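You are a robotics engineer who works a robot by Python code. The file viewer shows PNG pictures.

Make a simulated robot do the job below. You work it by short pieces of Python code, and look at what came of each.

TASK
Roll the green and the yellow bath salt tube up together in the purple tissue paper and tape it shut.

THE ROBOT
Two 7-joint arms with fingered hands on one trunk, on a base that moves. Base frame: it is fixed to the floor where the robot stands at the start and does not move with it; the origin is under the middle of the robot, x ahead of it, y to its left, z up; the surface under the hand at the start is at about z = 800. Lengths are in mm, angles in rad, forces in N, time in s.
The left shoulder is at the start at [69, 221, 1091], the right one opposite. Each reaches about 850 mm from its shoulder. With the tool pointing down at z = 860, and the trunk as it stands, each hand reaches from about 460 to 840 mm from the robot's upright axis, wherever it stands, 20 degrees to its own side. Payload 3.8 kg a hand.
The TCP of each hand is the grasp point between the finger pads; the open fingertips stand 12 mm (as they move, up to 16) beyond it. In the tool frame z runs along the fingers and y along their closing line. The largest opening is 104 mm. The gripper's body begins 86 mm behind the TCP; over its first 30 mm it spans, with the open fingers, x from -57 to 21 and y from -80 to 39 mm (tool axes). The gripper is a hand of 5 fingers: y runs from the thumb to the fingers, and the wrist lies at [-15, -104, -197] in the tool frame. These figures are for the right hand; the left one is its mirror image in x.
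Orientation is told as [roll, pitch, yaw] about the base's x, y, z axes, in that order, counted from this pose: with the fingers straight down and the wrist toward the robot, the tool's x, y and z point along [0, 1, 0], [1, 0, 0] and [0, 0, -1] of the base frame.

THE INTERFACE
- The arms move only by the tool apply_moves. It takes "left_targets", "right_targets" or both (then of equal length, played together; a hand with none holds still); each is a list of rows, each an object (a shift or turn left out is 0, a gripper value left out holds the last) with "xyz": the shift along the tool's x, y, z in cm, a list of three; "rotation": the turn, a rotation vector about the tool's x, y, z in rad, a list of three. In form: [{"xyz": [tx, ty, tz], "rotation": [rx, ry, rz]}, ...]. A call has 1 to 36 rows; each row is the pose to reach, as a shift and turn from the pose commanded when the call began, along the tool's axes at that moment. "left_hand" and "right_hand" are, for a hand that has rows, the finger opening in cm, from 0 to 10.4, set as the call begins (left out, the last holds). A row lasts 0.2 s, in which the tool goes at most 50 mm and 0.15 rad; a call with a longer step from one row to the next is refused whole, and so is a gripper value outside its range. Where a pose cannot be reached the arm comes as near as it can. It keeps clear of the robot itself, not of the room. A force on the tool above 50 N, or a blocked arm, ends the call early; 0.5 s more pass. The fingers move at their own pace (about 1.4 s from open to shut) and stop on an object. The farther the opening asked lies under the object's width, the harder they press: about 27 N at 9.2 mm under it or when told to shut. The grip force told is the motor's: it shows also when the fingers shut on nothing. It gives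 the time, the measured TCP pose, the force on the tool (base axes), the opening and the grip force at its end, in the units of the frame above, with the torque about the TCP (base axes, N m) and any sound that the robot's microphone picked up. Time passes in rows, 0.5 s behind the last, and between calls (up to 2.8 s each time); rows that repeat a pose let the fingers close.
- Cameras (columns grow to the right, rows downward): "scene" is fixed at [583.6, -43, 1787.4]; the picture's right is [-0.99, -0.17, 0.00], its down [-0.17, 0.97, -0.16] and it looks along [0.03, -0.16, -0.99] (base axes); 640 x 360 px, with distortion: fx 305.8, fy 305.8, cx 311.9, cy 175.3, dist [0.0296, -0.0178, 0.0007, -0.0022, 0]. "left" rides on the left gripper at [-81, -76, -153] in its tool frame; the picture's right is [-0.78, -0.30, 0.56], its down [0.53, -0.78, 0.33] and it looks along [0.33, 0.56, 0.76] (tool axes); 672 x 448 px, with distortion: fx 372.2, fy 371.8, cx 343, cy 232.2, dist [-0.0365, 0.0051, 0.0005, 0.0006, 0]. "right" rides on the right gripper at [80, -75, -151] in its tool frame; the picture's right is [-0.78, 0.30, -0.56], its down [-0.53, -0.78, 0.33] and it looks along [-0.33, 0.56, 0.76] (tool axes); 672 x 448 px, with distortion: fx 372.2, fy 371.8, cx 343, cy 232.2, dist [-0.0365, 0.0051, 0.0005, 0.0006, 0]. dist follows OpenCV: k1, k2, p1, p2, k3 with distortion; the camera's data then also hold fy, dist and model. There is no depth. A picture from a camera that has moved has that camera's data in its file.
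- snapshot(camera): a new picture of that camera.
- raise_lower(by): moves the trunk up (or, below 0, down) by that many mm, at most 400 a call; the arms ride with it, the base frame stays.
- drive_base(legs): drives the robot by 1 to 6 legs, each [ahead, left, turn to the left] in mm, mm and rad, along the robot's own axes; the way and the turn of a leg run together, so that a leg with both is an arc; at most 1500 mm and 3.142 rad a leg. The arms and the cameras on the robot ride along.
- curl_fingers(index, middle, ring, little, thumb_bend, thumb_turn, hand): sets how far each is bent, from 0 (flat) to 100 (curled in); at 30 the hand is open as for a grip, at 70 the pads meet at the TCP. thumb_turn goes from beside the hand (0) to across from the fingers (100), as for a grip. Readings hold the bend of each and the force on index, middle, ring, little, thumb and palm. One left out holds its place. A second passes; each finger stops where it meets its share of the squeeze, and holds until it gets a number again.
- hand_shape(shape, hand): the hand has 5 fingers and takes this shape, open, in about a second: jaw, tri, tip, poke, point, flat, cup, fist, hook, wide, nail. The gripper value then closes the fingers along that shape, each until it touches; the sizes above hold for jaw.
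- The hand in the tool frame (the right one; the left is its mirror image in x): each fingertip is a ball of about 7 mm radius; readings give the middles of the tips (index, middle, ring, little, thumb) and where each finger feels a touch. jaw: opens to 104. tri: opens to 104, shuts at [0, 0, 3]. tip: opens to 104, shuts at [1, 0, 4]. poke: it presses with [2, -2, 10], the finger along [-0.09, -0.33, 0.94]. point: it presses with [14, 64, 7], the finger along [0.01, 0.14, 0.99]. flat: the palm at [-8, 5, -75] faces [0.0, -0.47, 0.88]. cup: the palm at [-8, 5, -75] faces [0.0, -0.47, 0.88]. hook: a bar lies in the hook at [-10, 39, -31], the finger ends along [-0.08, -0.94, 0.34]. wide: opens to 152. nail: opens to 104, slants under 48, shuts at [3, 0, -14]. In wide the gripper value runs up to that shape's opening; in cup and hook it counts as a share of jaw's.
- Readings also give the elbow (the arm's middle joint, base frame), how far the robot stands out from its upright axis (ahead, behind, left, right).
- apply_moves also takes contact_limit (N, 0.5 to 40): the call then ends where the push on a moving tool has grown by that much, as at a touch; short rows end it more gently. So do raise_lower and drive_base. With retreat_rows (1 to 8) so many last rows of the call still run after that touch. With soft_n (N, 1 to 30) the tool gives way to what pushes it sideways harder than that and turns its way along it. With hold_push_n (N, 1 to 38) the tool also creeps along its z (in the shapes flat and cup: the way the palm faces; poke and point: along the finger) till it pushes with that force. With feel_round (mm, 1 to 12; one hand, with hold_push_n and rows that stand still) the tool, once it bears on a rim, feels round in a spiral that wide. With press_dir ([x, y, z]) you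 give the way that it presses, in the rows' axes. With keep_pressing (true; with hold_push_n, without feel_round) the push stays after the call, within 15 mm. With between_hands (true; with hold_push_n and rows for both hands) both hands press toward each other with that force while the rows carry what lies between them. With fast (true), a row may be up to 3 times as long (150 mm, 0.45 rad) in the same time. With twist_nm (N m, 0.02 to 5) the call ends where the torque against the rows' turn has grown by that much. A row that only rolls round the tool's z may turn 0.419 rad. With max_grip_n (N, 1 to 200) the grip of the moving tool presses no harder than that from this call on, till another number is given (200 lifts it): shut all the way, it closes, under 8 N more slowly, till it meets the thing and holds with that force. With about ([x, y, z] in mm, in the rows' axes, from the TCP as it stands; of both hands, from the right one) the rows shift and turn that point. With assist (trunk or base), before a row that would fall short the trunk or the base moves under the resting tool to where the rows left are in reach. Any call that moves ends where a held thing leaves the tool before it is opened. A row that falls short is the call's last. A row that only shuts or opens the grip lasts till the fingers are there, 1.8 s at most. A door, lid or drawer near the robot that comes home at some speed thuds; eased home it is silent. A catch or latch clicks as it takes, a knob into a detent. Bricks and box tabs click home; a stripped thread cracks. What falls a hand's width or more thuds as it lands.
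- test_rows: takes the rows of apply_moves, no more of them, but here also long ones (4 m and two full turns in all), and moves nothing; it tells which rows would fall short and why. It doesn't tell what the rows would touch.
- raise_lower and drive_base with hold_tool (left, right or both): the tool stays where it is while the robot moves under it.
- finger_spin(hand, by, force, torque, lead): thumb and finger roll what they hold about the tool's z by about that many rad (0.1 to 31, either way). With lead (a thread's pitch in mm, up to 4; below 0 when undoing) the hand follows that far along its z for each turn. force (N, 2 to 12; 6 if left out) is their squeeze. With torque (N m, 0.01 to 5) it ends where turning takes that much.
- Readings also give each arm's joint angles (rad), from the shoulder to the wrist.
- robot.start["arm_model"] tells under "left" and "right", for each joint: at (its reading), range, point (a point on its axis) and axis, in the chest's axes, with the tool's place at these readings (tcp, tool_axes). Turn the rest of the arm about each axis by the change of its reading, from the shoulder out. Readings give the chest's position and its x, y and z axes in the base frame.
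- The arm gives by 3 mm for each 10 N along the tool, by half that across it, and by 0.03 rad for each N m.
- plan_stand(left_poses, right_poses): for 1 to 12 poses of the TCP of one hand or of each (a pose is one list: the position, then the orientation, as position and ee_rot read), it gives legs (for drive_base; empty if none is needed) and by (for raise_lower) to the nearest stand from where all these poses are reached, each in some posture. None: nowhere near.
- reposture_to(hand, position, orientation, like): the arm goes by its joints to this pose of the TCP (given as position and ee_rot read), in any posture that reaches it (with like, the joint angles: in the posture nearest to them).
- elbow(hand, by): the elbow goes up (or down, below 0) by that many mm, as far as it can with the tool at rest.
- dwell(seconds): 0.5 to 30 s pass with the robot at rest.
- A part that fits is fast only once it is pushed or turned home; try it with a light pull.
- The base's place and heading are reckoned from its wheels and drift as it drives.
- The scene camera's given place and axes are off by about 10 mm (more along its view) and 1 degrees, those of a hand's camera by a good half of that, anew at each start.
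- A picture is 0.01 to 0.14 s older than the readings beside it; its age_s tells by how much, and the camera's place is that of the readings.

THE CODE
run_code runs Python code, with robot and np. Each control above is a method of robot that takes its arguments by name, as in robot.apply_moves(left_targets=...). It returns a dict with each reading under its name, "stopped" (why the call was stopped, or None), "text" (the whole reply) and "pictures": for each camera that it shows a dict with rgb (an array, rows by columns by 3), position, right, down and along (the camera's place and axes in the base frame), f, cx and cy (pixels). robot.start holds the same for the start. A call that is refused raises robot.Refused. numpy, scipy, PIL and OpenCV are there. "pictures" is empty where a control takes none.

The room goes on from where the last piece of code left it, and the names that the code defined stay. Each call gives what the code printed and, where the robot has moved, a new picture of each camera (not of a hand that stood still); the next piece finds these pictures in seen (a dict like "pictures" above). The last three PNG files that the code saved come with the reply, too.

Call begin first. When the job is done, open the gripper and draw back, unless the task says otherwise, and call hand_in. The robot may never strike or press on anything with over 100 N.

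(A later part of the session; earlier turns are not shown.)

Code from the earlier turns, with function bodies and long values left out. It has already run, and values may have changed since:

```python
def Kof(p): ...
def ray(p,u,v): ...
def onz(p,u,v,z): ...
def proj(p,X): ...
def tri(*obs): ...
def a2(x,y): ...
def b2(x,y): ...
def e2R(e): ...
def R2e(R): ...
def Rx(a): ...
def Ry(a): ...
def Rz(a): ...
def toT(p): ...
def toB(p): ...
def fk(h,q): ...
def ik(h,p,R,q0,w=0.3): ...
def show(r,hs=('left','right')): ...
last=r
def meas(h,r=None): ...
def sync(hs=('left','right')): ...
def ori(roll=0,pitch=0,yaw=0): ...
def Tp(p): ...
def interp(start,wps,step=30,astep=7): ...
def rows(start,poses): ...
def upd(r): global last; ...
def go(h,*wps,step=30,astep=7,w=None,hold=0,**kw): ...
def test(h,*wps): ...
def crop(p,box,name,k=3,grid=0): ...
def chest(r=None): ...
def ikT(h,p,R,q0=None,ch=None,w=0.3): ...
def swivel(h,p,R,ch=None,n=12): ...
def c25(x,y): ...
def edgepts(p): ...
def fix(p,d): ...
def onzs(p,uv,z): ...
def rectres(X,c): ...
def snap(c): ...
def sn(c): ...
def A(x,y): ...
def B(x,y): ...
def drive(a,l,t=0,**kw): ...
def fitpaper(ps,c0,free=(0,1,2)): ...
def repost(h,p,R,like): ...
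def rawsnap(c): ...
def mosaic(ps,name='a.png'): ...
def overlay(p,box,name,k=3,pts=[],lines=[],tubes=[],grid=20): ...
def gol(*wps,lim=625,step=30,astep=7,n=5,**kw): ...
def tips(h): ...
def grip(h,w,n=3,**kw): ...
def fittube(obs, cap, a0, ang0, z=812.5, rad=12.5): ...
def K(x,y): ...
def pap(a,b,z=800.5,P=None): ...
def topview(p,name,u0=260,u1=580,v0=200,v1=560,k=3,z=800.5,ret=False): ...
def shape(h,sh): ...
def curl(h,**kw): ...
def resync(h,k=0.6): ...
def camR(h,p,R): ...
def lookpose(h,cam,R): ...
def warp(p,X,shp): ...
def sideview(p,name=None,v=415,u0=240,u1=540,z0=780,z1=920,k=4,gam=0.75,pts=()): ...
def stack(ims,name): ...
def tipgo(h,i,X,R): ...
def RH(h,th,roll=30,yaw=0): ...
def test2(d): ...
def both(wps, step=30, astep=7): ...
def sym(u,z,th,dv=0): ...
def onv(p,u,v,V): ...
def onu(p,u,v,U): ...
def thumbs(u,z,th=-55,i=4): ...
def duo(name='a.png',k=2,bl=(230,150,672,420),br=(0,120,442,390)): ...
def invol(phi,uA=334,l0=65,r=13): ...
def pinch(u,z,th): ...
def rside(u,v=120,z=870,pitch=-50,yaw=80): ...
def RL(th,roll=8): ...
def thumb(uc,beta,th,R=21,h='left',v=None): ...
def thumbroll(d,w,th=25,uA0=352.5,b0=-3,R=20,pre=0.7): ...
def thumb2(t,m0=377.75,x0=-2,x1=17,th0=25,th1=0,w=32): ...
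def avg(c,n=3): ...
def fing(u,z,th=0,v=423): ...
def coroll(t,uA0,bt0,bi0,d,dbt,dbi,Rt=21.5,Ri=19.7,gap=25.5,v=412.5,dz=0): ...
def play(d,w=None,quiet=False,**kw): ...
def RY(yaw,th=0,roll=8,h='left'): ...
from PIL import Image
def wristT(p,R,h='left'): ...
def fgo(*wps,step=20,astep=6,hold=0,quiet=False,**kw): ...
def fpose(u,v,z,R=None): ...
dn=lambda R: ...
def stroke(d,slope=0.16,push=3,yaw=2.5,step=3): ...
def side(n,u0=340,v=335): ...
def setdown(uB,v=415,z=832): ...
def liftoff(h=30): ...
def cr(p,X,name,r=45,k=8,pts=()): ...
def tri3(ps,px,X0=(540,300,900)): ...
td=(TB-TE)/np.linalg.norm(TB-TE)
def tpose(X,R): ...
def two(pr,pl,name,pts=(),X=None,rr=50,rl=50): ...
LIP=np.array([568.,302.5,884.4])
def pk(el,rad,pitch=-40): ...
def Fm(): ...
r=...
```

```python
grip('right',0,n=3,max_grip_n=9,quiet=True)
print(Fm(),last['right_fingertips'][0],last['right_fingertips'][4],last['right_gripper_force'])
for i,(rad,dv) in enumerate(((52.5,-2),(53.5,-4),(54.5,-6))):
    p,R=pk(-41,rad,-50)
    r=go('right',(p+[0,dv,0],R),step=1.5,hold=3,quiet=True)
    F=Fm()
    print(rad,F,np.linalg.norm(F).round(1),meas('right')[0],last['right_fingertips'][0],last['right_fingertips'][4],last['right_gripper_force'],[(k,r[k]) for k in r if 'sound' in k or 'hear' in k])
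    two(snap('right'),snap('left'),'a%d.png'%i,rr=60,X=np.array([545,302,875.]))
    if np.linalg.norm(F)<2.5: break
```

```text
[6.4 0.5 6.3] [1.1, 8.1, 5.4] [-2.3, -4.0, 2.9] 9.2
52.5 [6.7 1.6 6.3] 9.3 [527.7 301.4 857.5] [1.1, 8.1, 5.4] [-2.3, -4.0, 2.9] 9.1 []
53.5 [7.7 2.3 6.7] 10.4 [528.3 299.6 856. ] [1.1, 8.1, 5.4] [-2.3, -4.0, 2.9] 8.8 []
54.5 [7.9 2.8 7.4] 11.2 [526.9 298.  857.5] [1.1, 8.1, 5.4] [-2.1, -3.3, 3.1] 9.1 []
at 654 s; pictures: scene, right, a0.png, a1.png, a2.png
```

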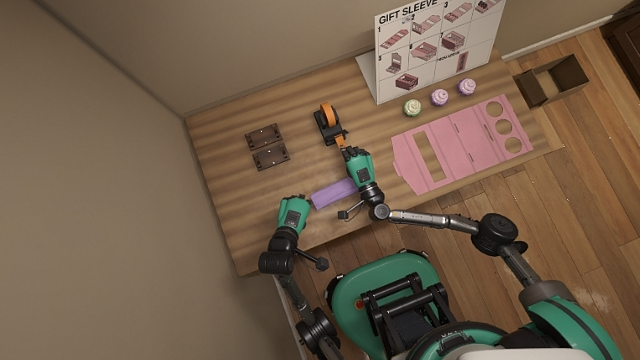

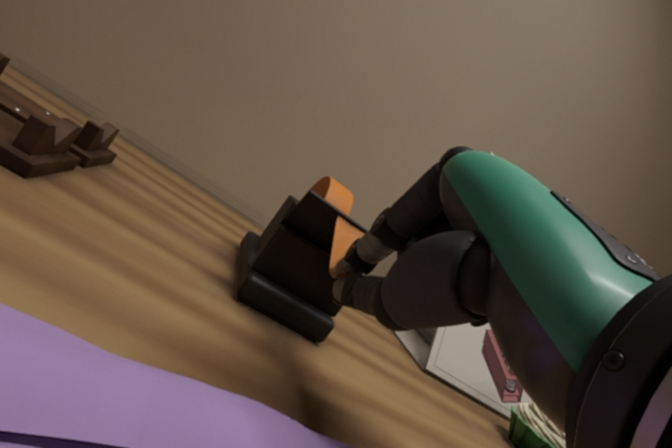

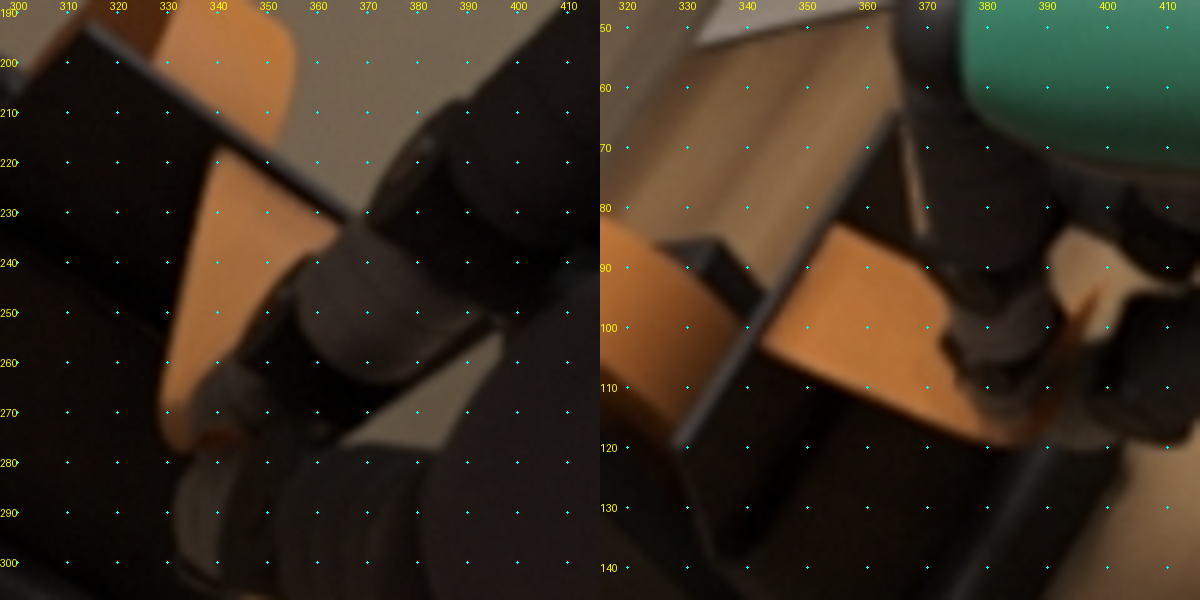

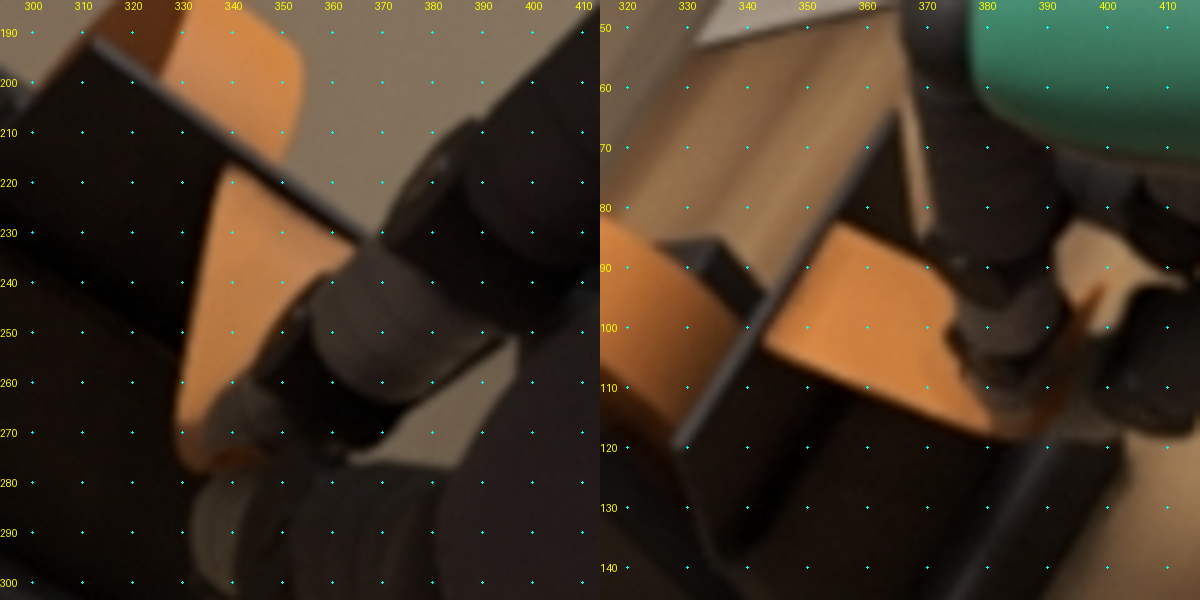

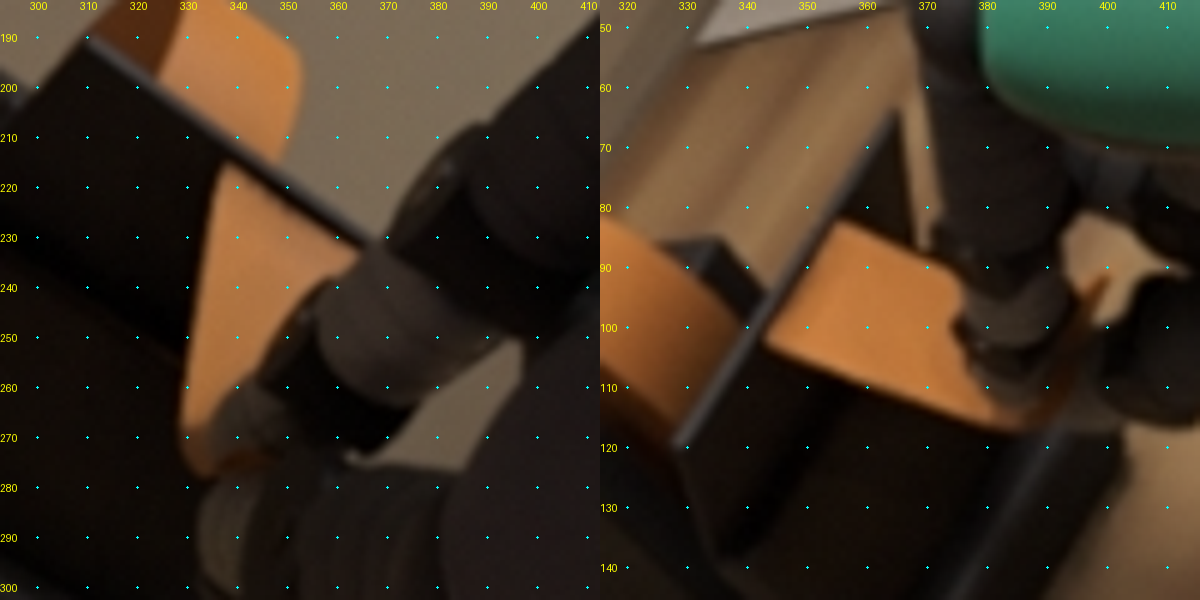

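```python
grip('right',0,n=2,max_grip_n=11,quiet=True)
for i,(rad,dv) in enumerate(((55.5,-9),(56.5,-12),(57.5,-15))):
    p,R=pk(-41,rad,-50)
    r=go('right',(p+[0,dv,0],R),step=2,hold=3,quiet=True)
    F=Fm()
    print(rad,F,np.linalg.norm(F).round(1),meas('right')[0],last['right_fingertips'][0],last['right_fingertips'][4],last['right_gripper_force'],[(k,r[k]) for k in r if 'sound' in k or 'hear' in k])
    two(snap('right'),snap('left'),'a%d.png'%i,rr=60,X=np.array([545,302,875.]))
    if np.linalg.norm(F)<2.5: break
```

```text
55.5 [9.5 4.1 8.3] 13.3 [525.2 296.1 856.3] [1.1, 9.4, 6.1] [-3.1, -1.6, 2.2] 11.5 []
56.5 [9.8 4.5 8.9] 14.0 [524.8 293.7 856.6] [1.1, 9.4, 6.1] [-3.1, -1.6, 2.2] 11.4 []
57.5 [11.2  5.2  9.3] 15.5 [523.9 289.4 856. ] [1.1, 9.4, 6.1] [-3.2, -1.7, 2.7] 10.8 []
at 658 s; pictures: scene, right, a0.png, a1.png, a2.png
```

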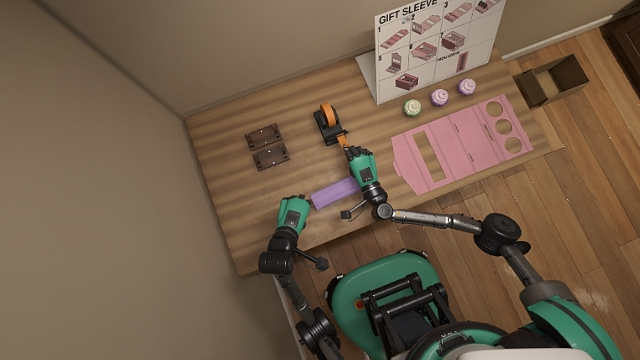

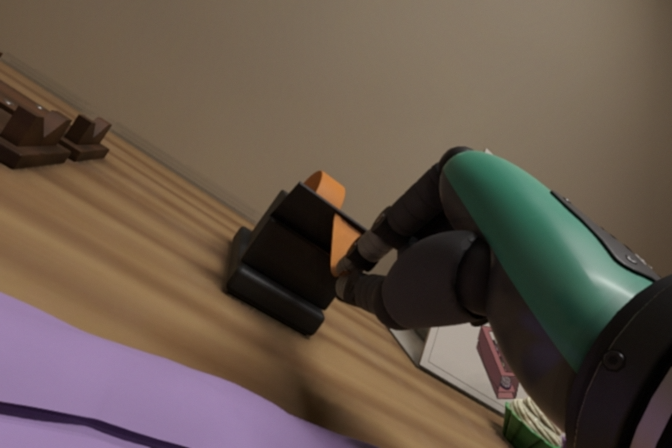

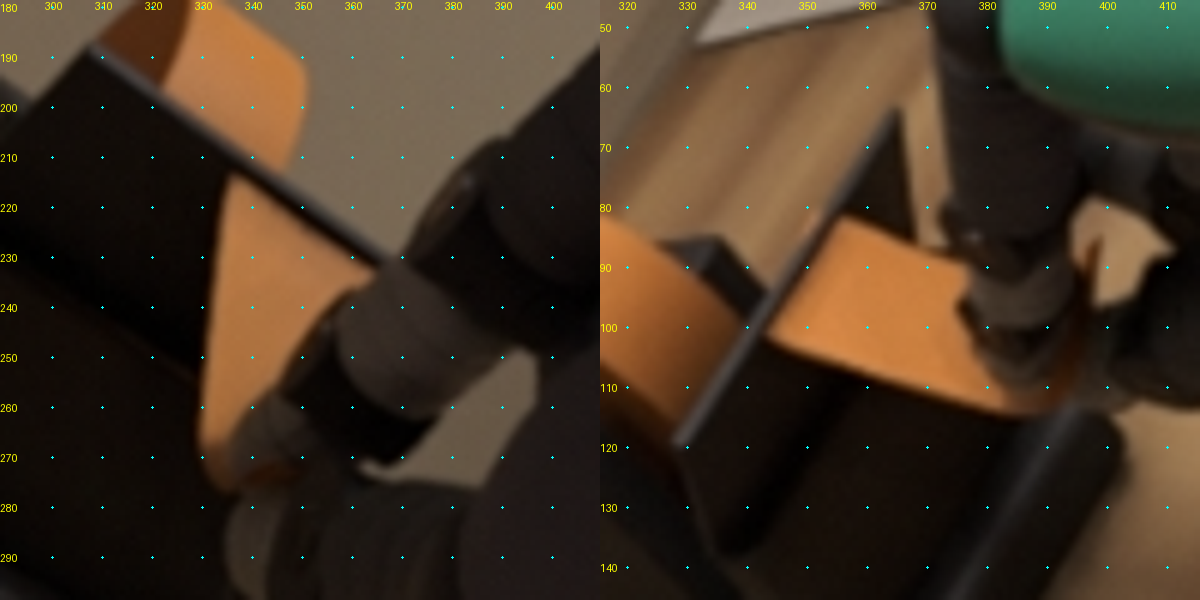

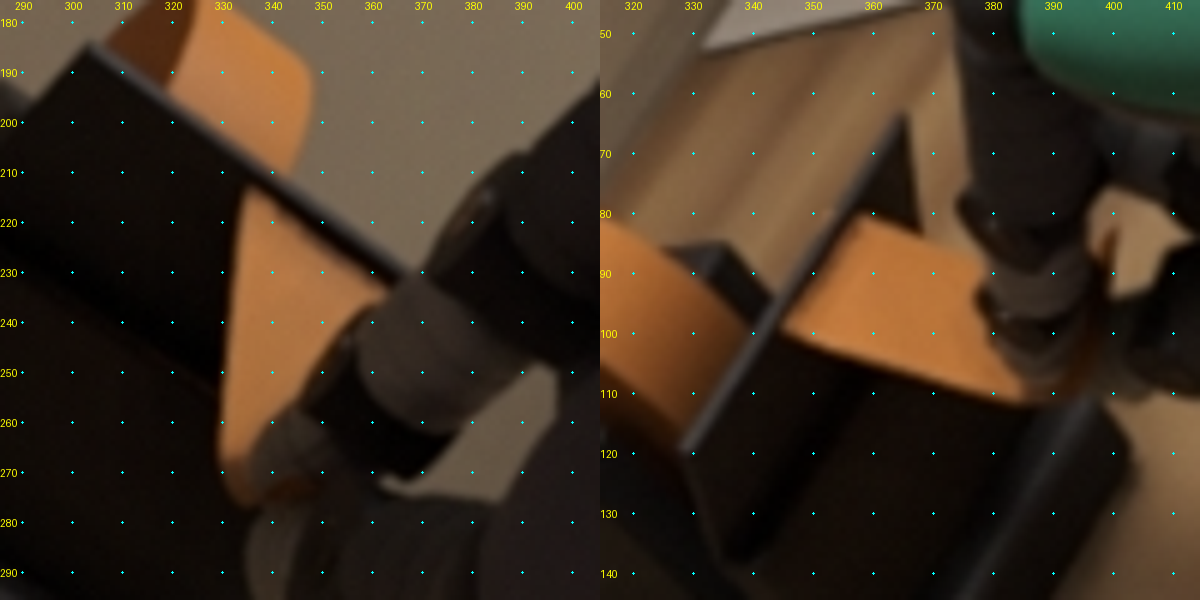

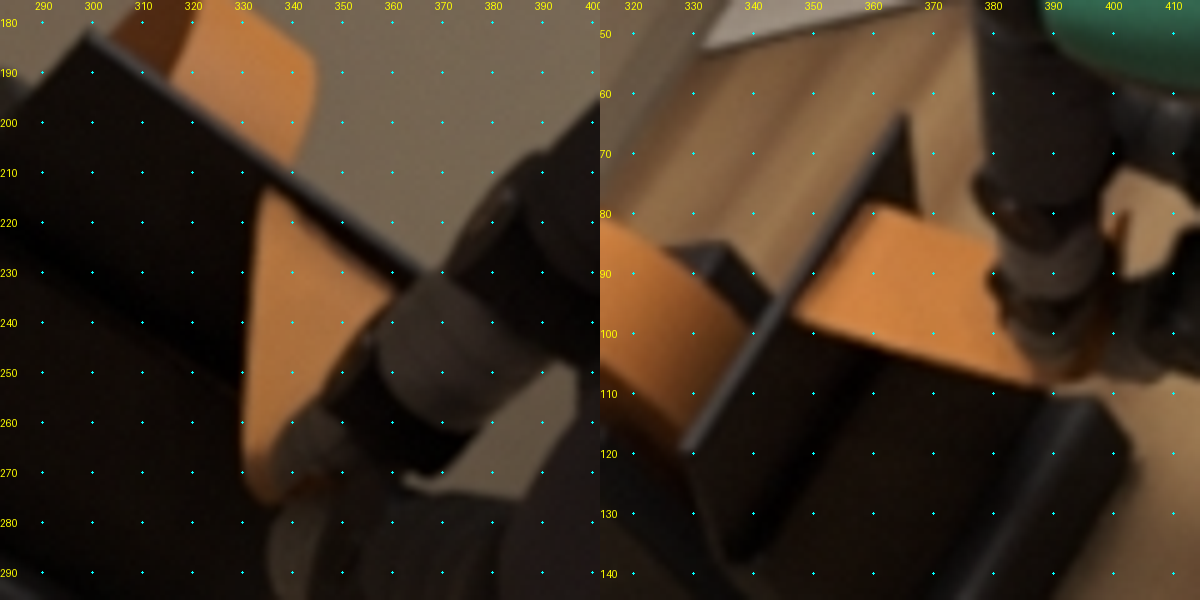

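```python
p,R=pk(-41,50,-50); go('right',(p+[0,-5,0],R),pk(-35,45,-50),step=3,hold=2,quiet=True)
grip('right',0,n=2,max_grip_n=8,quiet=True)
print(Fm(),last['right_fingertips'][0],last['right_fingertips'][4],last['right_gripper_force'])
ps=avg('scene',6)
im=cr(ps,np.array([590,300,880.]),'a0.png',r=25,k=16,pts=[LIP,LIP+20*td,LIP+40*td])
two(snap('right'),snap('left'),'a1.png',rr=60,X=np.array([545,302,875.]))
p0=robot.start['pictures']['scene']
Image.fromarray(p0['rgb']).crop((305,98,355,148)).resize((800,800),Image.BICUBIC).save('a2.png')
```

```text
[0.2 0.2 0.2] [1.1, 7.1, 5.6] [-2.2, -4.7, 2.9] 7.5
at 661 s; pictures: scene, right, a0.png, a1.png, a2.png
```

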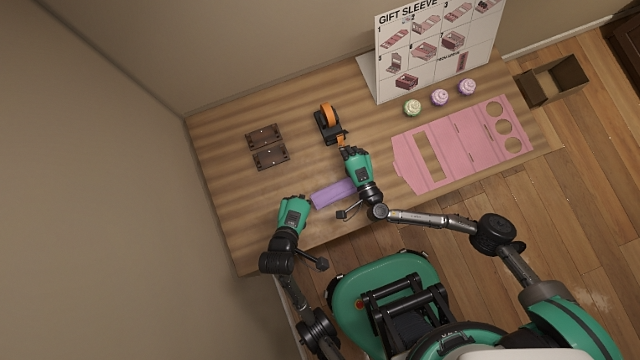

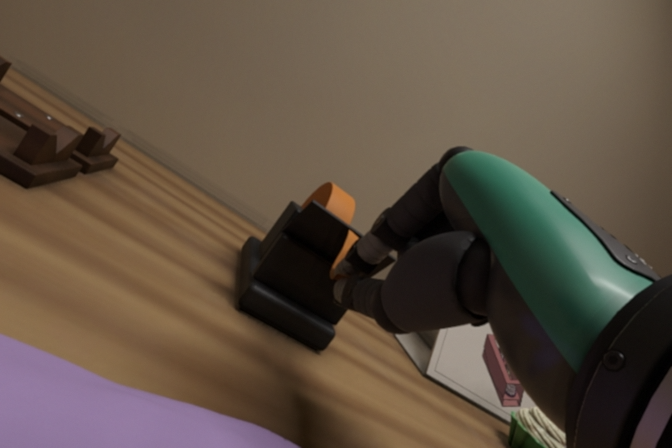

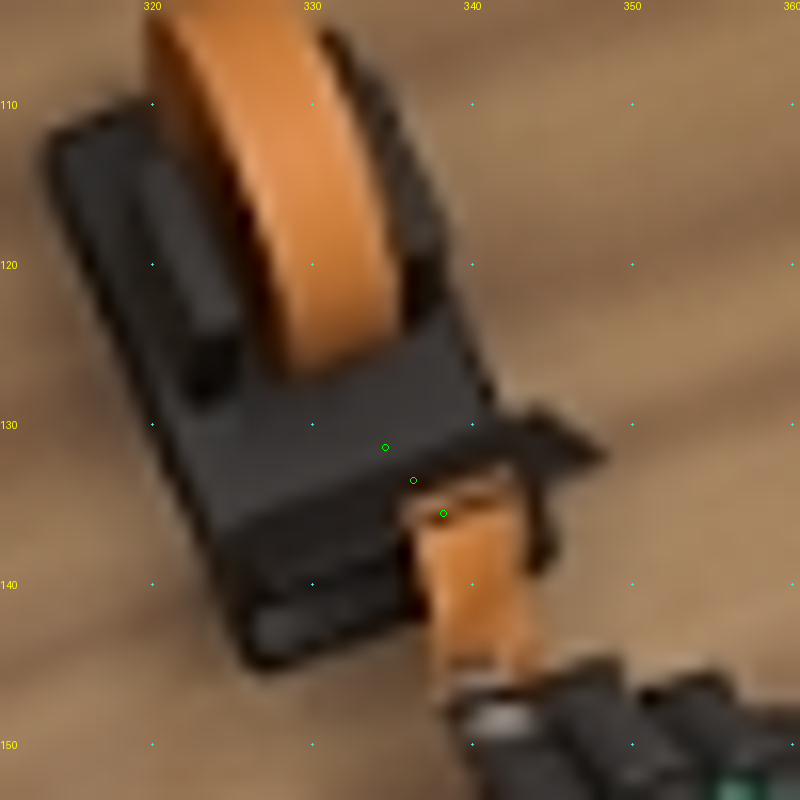

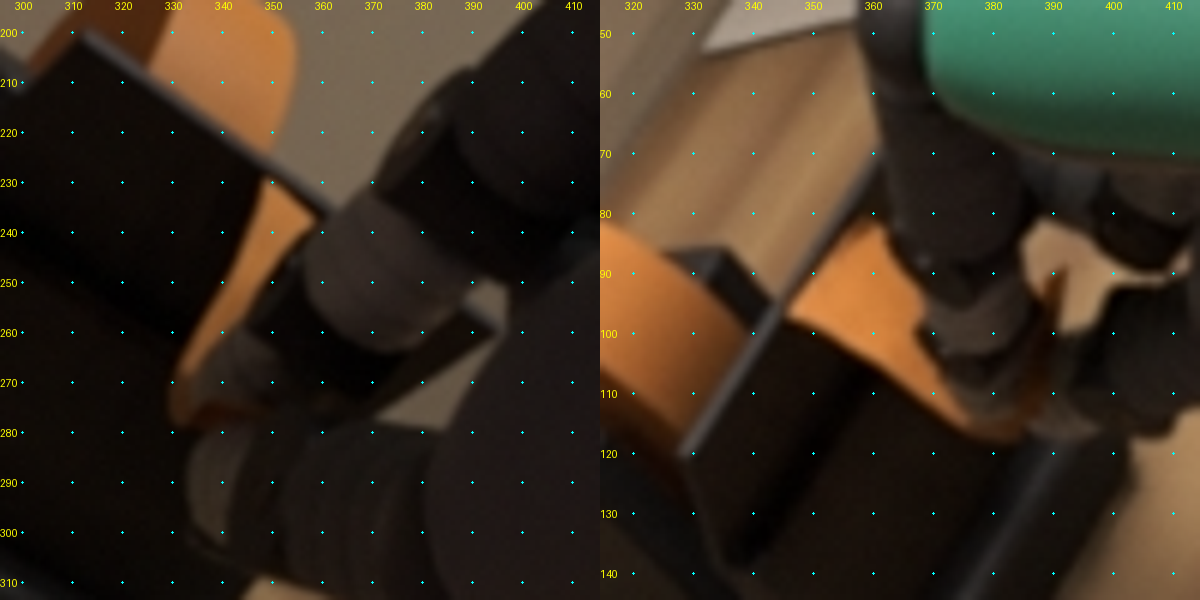

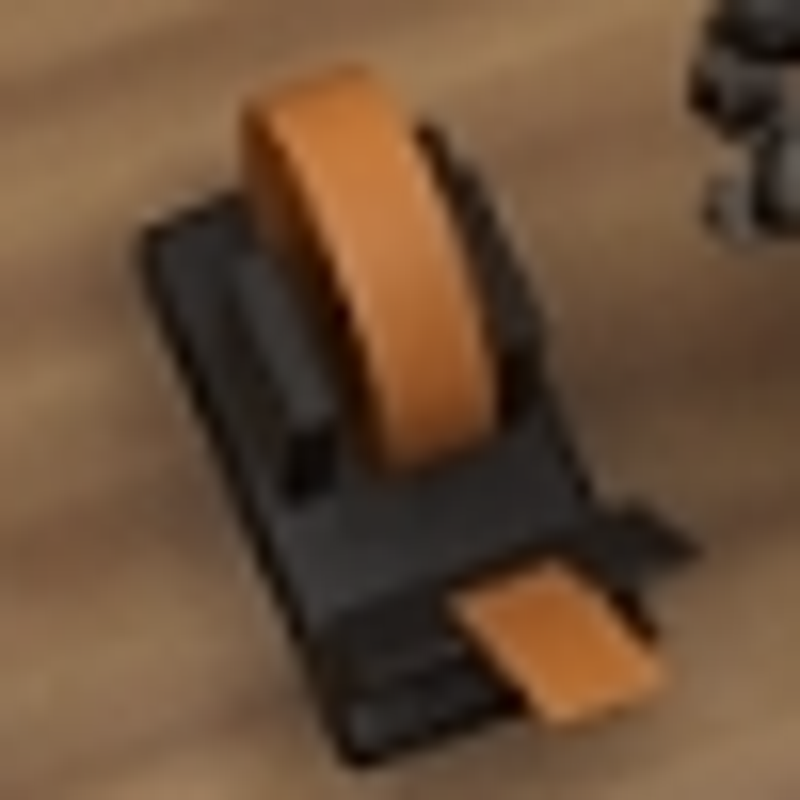

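```python
LIP=np.array([568.,298,884.4])
go('right',pk(-10,44,-50),pk(20,44,-48),pk(50,44,-42),pk(80,45,-36),step=6,hold=2,quiet=True)
print(Fm())
for i,rad in enumerate((49,53,57,61,66)):
    r=go('right',pk(85,rad,-34),step=1.5,hold=3,quiet=True)
    F=Fm()
    print(rad,F,np.linalg.norm(F).round(1),meas('right')[0],last['right_fingertips'][0],last['right_fingertips'][4],last['right_gripper_force'])
    if i in(0,2,4) or np.linalg.norm(F)>6: two(snap('right'),snap('left'),'a%d.png'%i,rr=60,X=np.array([565,300,915.]))
    if np.linalg.norm(F)>6: break
```

```text
[ 0.5 -1.1 -4.2]
49 [ 0.5 -0.8 -5.6] 5.7 [561.5 297.8 934.4] [2.7, 2.3, 2.9] [-3.1, -8.8, 4.2] 8.1
53 [ 0.2  0.4 -2.5] 2.5 [561.  299.1 939.8] [2.5, 1.1, 2.5] [-3.1, -8.8, 4.2] 7.5
57 [ 0.3  0.4 -1.2] 1.3 [560.5 298.8 945.1] [2.5, 1.1, 2.5] [-3.1, -8.8, 4.2] 8.0
61 [3.7 3.2 1.7] 5.2 [560.8 298.6 949.7] [2.5, 1.1, 2.5] [-2.8, -7.9, 3.3] 8.4
66 [-0.   0.1 -0.1] 0.2 [559.1 296.9 953.3] [2.3, 1.9, 4.4] [-4.2, -6.8, 3.7] 7.6
at 674 s; pictures: scene, right, a0.png, a2.png, a4.png
```

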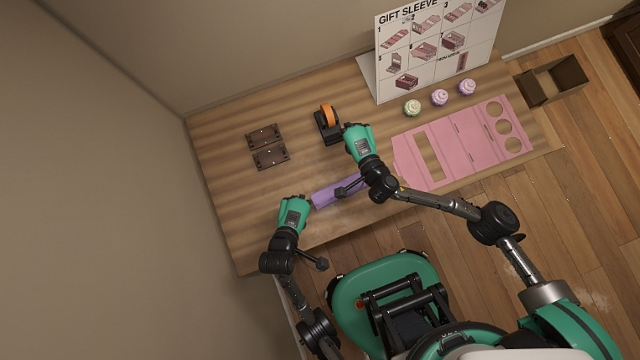

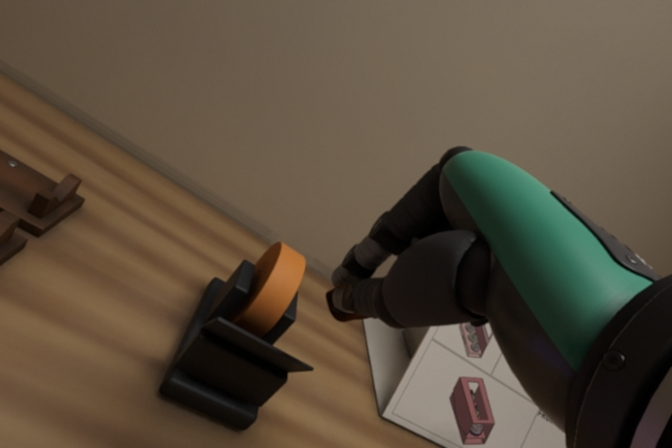

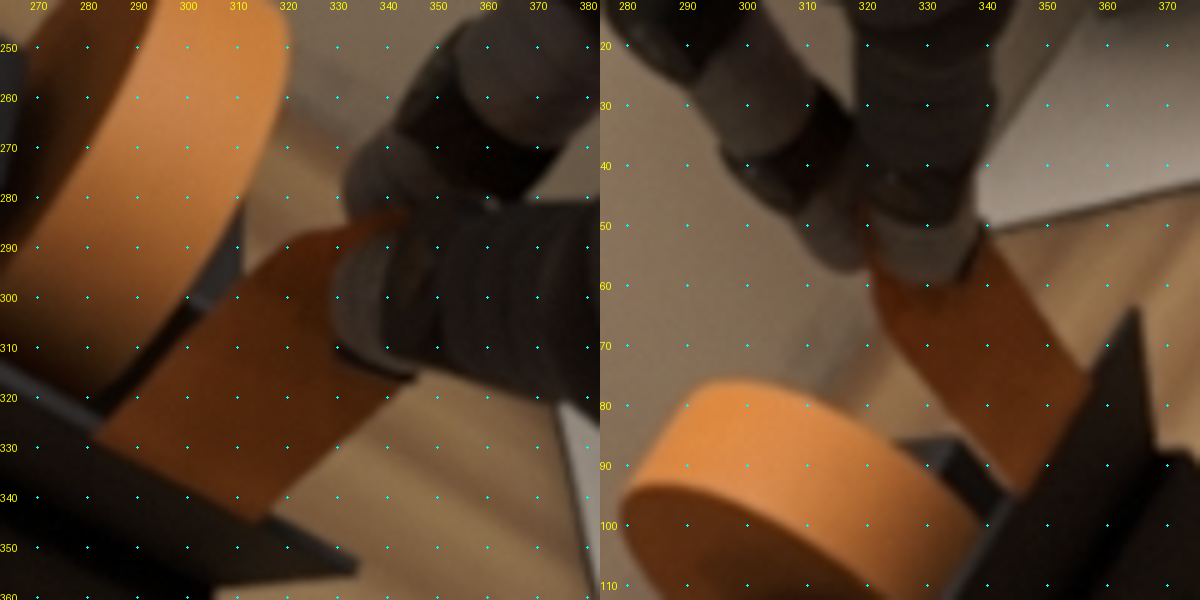

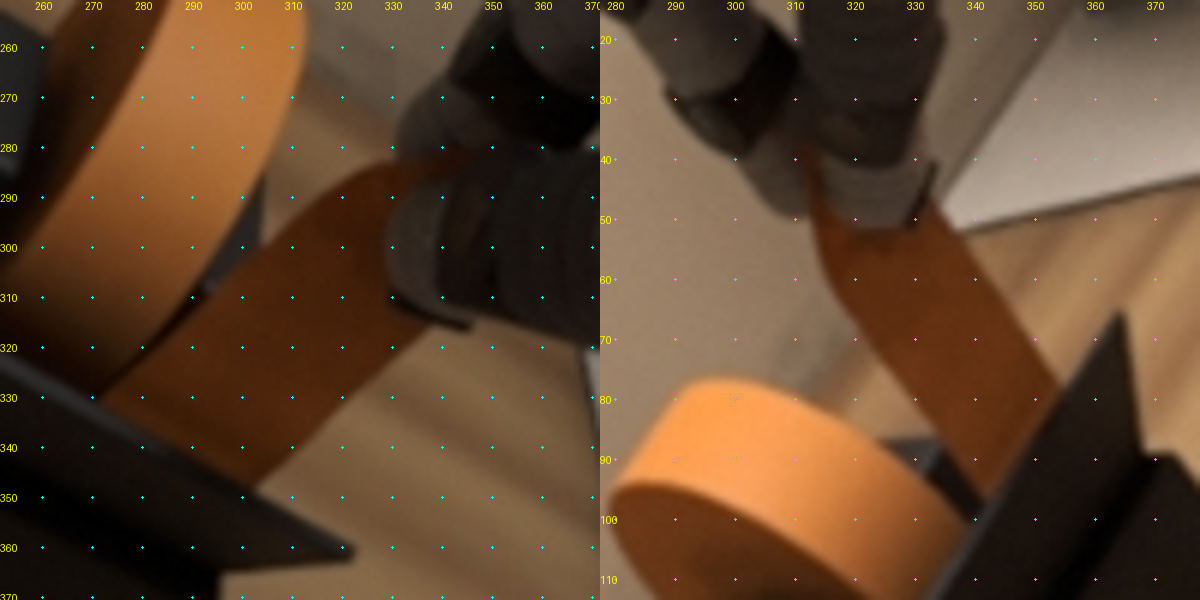

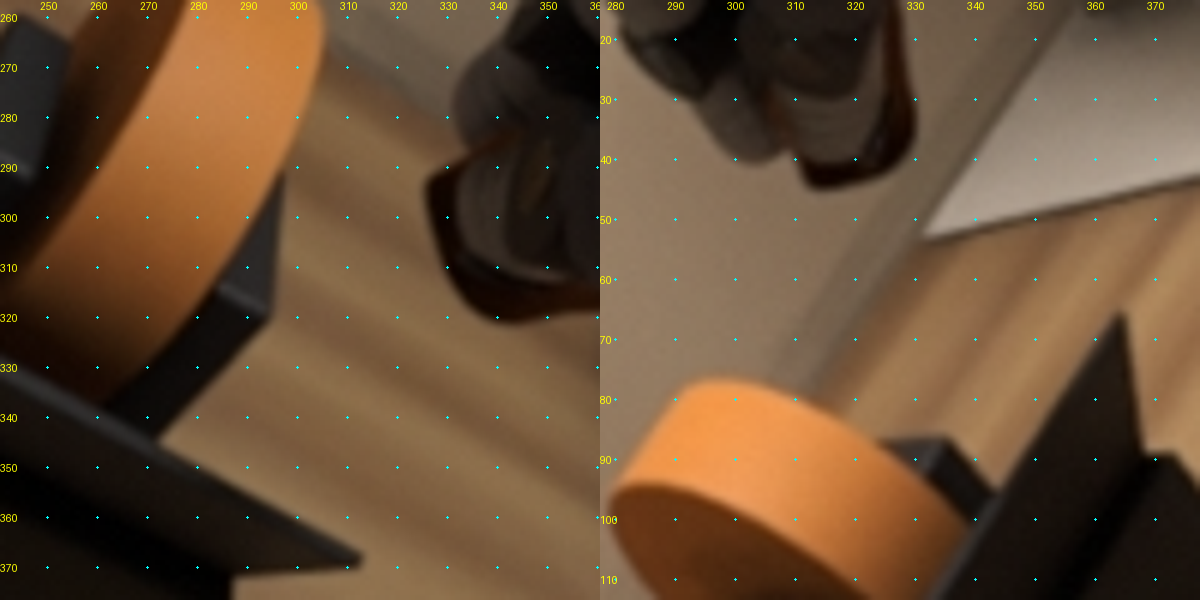

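```python
go('right',([520,290,965],ori(0,-30,10)),([470,310,935],ori(0,-10,35)),step=15,astep=5)
pR=avg('right'); pL=avg('left')
X=tips('right')[4]
two(pR,pL,'a0.png',rr=75,rl=60,X=X+[-10,0,10])
print(pL['position'],tips('right')[[0,4]])
```

```text
t 676.8 stopped: None | base [148.4, 270.4, -1.043] chest [164.3, 248.1, 1099.4]
  right T [468.  309.8 934.9] rpy [ -0.5 -10.1  35.3] F [-0.6  0.7 -1.1] w 0.4 gf 7.6 ff [0.0, 0.0, 0.0, 0.0, 0.0, 0.0] elb [174.4 -20.2 985.7] q [1.347, 0.298, -0.949, 1.534, 0.805, -1.225, 0.356]
[ 274.8  475.2 1049.2] [[468.9 313.2 930.9]
 [467.4 302.7 930.2]]
at 677 s; pictures: scene, right, a0.png
```

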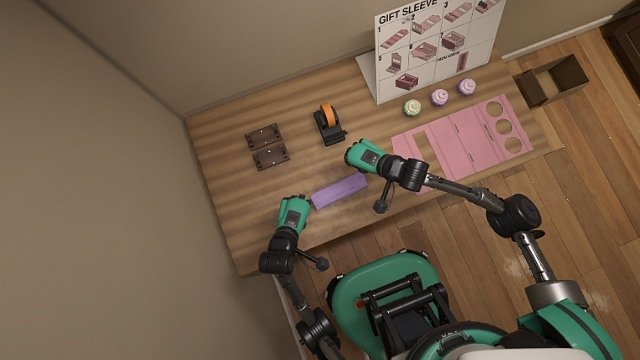

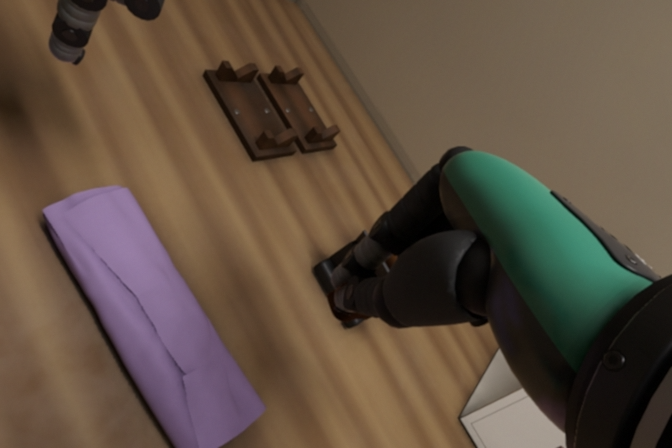

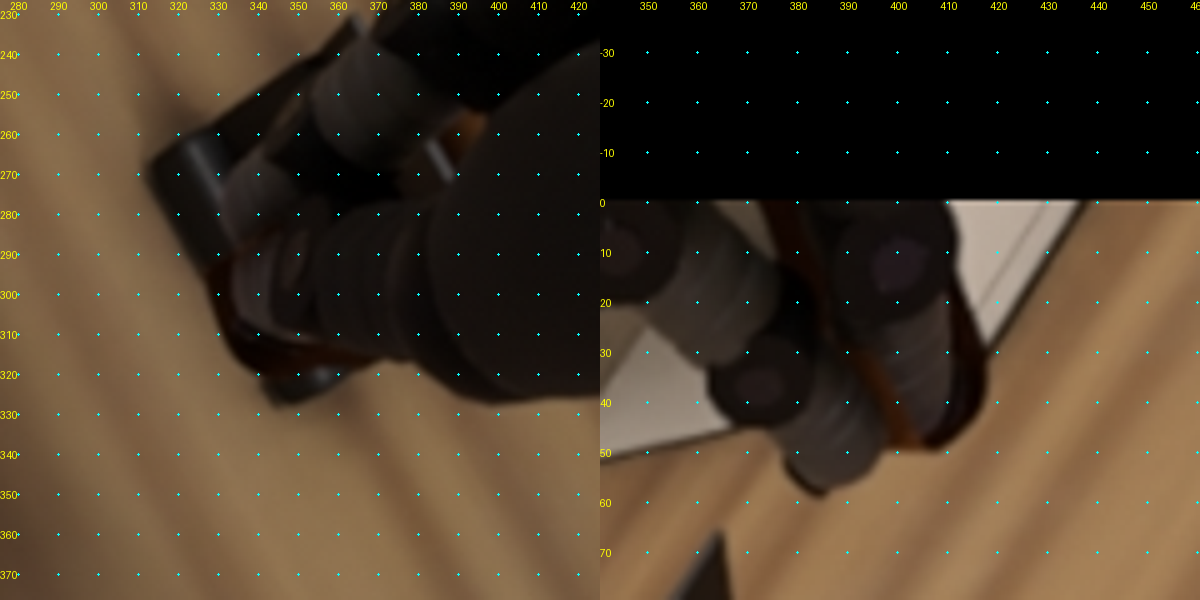

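```python
go('right',([420,270,1000],ori(0,-30,15)),([375,285,1055],ori(0,-40,-5)),step=20,astep=5)
shape('left','tip')
print(test('left',([380,420,945],ori(0,-45,-38)),([375,400,945],ori(0,-72,-40)))['text'][:200])
gol(([380,420,945],ori(0,-45,-38)),([375,400,945],ori(0,-72,-40)))
pR=avg('right'); pL=avg('left')
X=tips('right')[4]
def gam(p,g=0.6):
    q=dict(p); q['rgb']=(255*(p['rgb']/255.)**g).astype(np.uint8); return q
two(gam(pR),gam(pL),'a0.png',rr=60,rl=60,X=X+[-10,0,10])
print(pL['position'],tips('right')[[0,4]])
```

```text
t 679.4 stopped: None | base [148.4, 270.4, -1.043] chest [163.8, 249.1, 1098.9]
  right T [ 372.3  286.  1053.4] rpy [  0.1 -40.   -4.9] F [0.  0.2 0.3] w 0.4 gf 8.2 ff [0.0, 0.0, 0.1, 0.1, 0.1, 0.1] elb [174.7  -2.1 980.7] q [1.332, 0.239, -1.086, 2.117, -0.124, -1.866, 1.086]
left tip [32.0, 93.0, 95.0, 96.0, 35.0, 98.0] [[0.0, 54.6, 3.4], [8.6, -4.4, -47.5], [24.7, -7.3, -55.7], [36.1, -8.6, -60.8], [-0.2, -57.0, 1.7]]
every row is in reach
left fingertips at the last pose, as now bent (base frame): [[535.0, -135.0, 995.0], [553.0, -71.0, 953.0], [570.0, -65.0, 952.0], [582.0, -61.0, 953.0], [539.0, -99.0, 887.0]]
every row is in reach
left fingertips at the last pose, as now bent (base frame): [[535.0, -135.0, 995.0], [553.0, -71.0, 953.0], [570.0, -65.0, 952.0], [582.0, -61.0, 953.0], [539.0, -99.0, 887.0]]
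t 684.3 stopped: None | base [148.4, 270.4, -1.043] chest [163.7, 247.4, 1099.0]
  left T [375.8 401.4 942.3] rpy [ -1.8 -72.2 -37.8] F [-0.2 -0.3 -0.1] w 95.6 gf 0.1 ff [0.1, 0.1, 0.0, 0.1, 0.1, 0.1] elb [-97.9 536.2 802.8] q [0.068, 0.147, 0.14, 2.098, 1.791, -0.675, -1.332]
[201.1 439.  924.5] [[ 376.9  287.5 1051. ]
 [ 369.8  281.4 1045.5]]
at 685 s; pictures: scene, right, left, a0.png
```

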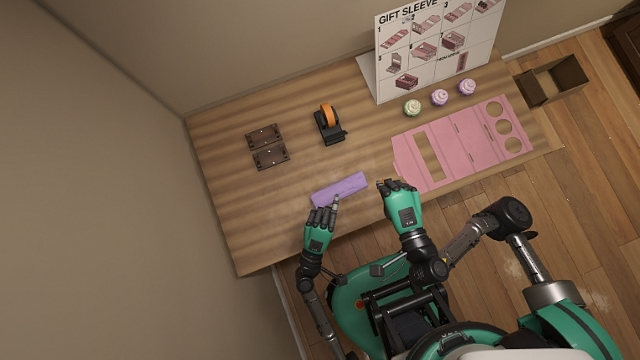

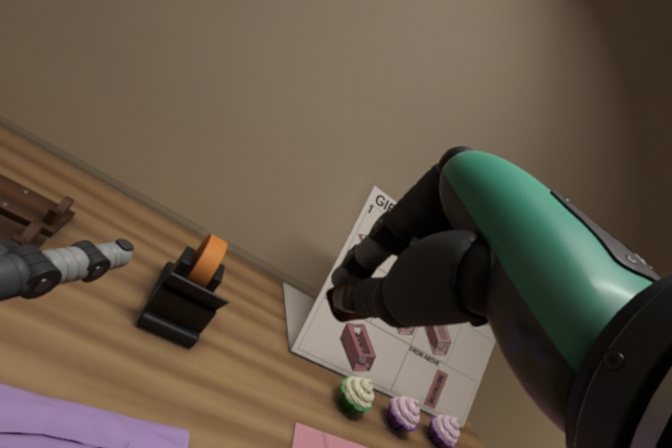

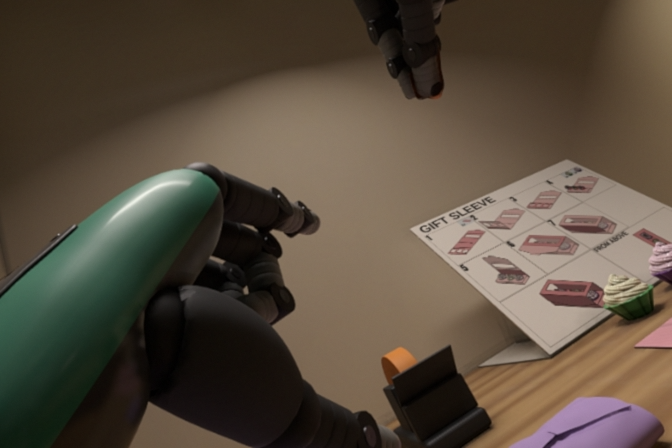

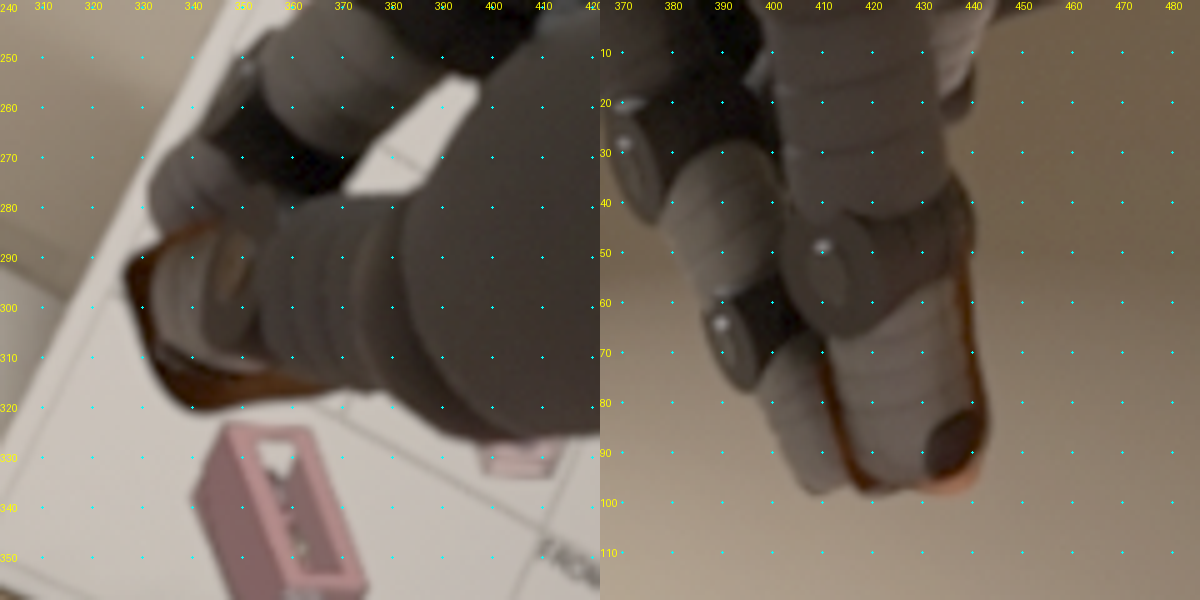

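```python
Rr=RH('right',-60,90); print(np.round(Rr,2))
print(test('right',([385,280,1040],RH('right',-50,40)),([390,285,1025],Rr))['text'][:200])
go('right',([385,280,1040],RH('right',-50,40)),([390,285,1025],Rr),step=20,astep=6)
pR=avg('right'); pLa=avg('left'); posea=meas('right')
X=tips('right')[4]
two(gam(pR),gam(pLa),'a0.png',rr=60,rl=50,X=X-15*Rr[:,2])
print(pLa['position'],tips('right')[[0,4]])
```

```text
[[-0.9  0.5  0. ]
 [ 0.   0.   1. ]
 [ 0.5  0.9 -0. ]]
every row is in reach
right fingertips at the last pose, as now bent (base frame): [[448.0, -184.0, 1028.0], [398.0, -222.0, 1018.0], [398.0, -238.0, 1009.0], [400.0, -248.0, 1001.0], [448.0, -185.0, 1017.0]]
every row is in reach
right fingertips at the last pose, as now bent (base frame): [[448.0, -184.0, 1028.0], [398.0, -222.0, 1018.0], [398.0, -238.0, 1009.0], [400.0, -248.0, 1001.0], [448.0, -185.0, 
t 690.8 stopped: None | base [148.4, 270.4, -1.043] chest [164.0, 247.1, 1098.9]
  right T [ 388.7  284.9 1023.4] rpy [ 90.  -60.    0.1] F [-1.   0.3  0.4] w 0.4 gf 7.8 ff [0.0, 0.0, 0.0, 0.1, 0.0, 0.0] elb [ 81.2 -99.4 904.2] q [0.873, 0.585, -0.813, 1.606, 0.045, 0.656, 1.621]
[201.3 438.8 924.9] [[ 387.1  287.6 1024.2]
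 [ 387.6  288.6 1015.4]]
at 691 s; pictures: scene, right, a0.png
```

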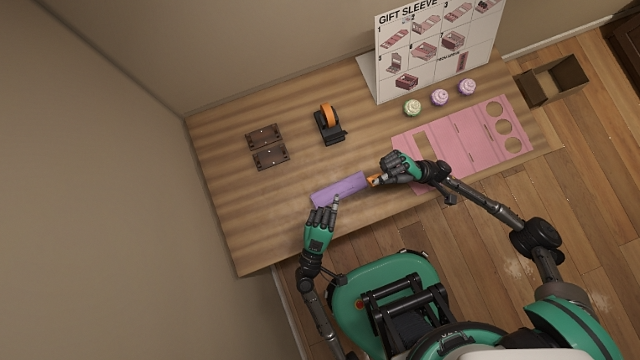

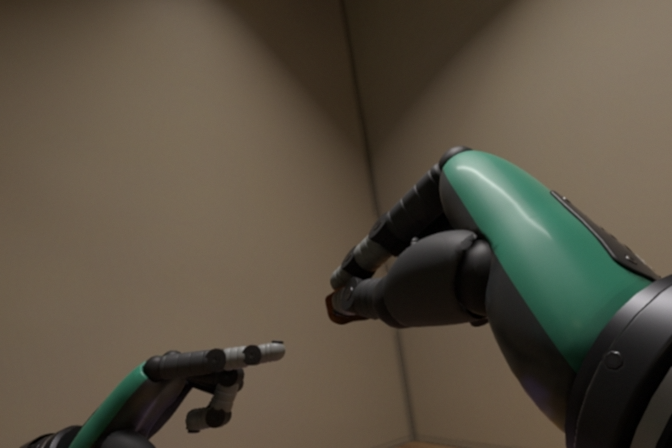

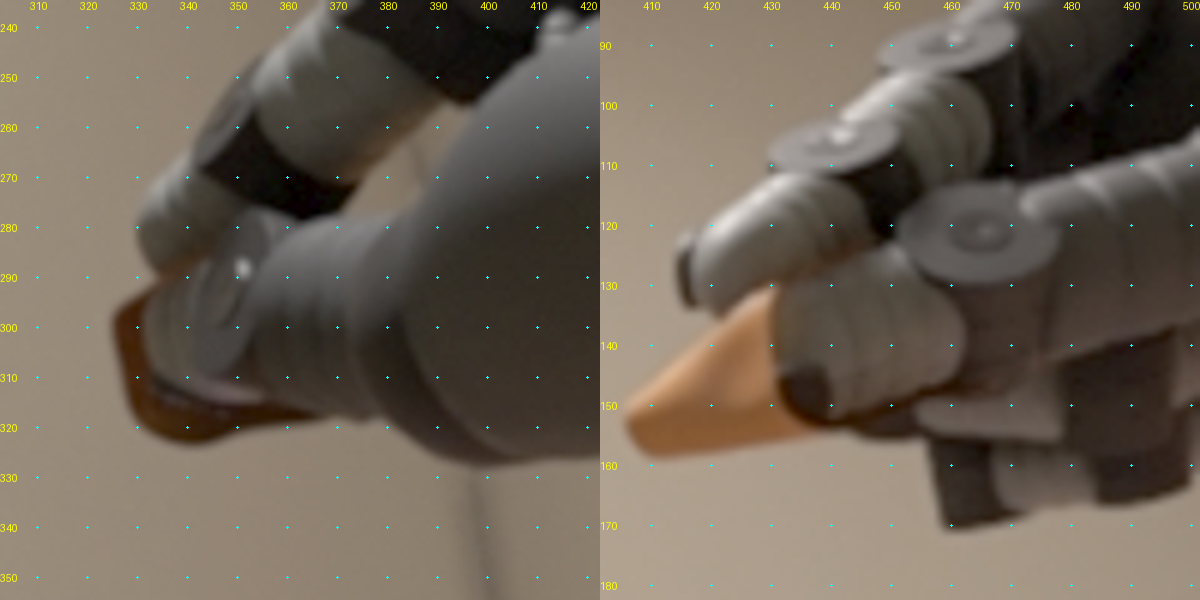

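```python
V=[(pLa,posea)]
for i,pit in enumerate((-10,35)):
    Rr=ori(90,pit,0)
    t=test('right',([390,285,1025],Rr))['text']
    if 'every row' not in t: print('no',pit); break
    go('right',([390,285,1025],Rr),astep=6)
    pR=avg('right'); pl=avg('left'); V.append((pl,meas('right')))
    X=tips('right')[4]
    two(gam(pR),gam(pl),'a%d.png'%i,rr=60,rl=50,X=X-10*Rr[:,2])
    print(tips('right')[[0,4]],last['right_fingertips'][0],last['right_fingertips'][4])
```

```text
every row is in reach
right fingertips at the last pose, as now bent (base frame): [[447.0, -185.0, 1027.0], [394.0, -215.0, 1016.0], [388.0, -221.0, 1000.0], [385.0, -223.0, 987.0], [444.0, -178.0, 1019.0]]
t 696.3 stopped: None | base [148.4, 270.4, -1.043] chest [163.8, 247.3, 1098.9]
  right T [ 388.   284.5 1024.5] rpy [ 89.5 -10.3   0.3] F [-1.2 -0.1  1. ] w 0.4 gf 8.0 ff [0.0, 0.0, 0.1, 0.0, 0.0, 0.0] elb [  73.4 -159.7  969.9] q [1.086, 0.867, -1.063, 1.96, 0.41, -0.01, 2.166]
[[ 388.5  287.7 1026.1]
 [ 381.1  289.1 1019.5]] [1.5, 0.7, 3.2] [-3.6, -7.7, 4.7]
every row is in reach
right fingertips at the last pose, as now bent (base frame): [[448.0, -187.0, 1026.0], [391.0, -210.0, 1019.0], [379.0, -206.0, 1007.0], [371.0, -201.0, 998.0], [444.0, -176.0, 1026.0]]
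t 699.4 stopped: None | base [148.4, 270.4, -1.043] chest [163.6, 248.3, 1098.3]
  right T [ 389.3  284.6 1024.8] rpy [90.  35.   0.1] F [ 1.  -0.3 -0.6] w 0.4 gf 7.7 ff [0.0, 0.0, 0.0, 0.1, 0.1, 0.1] elb [ 102.8 -174.1 1124. ] q [2.004, 0.927, -1.876, 1.984, 1.649, -0.183, 2.073]
[[ 390.7  287.8 1025.6]
 [ 379.   289.4 1026.2]] [1.5, 0.7, 3.2] [-4.7, -9.2, 4.9]
at 700 s; pictures: scene, right, a0.png, a1.png
```

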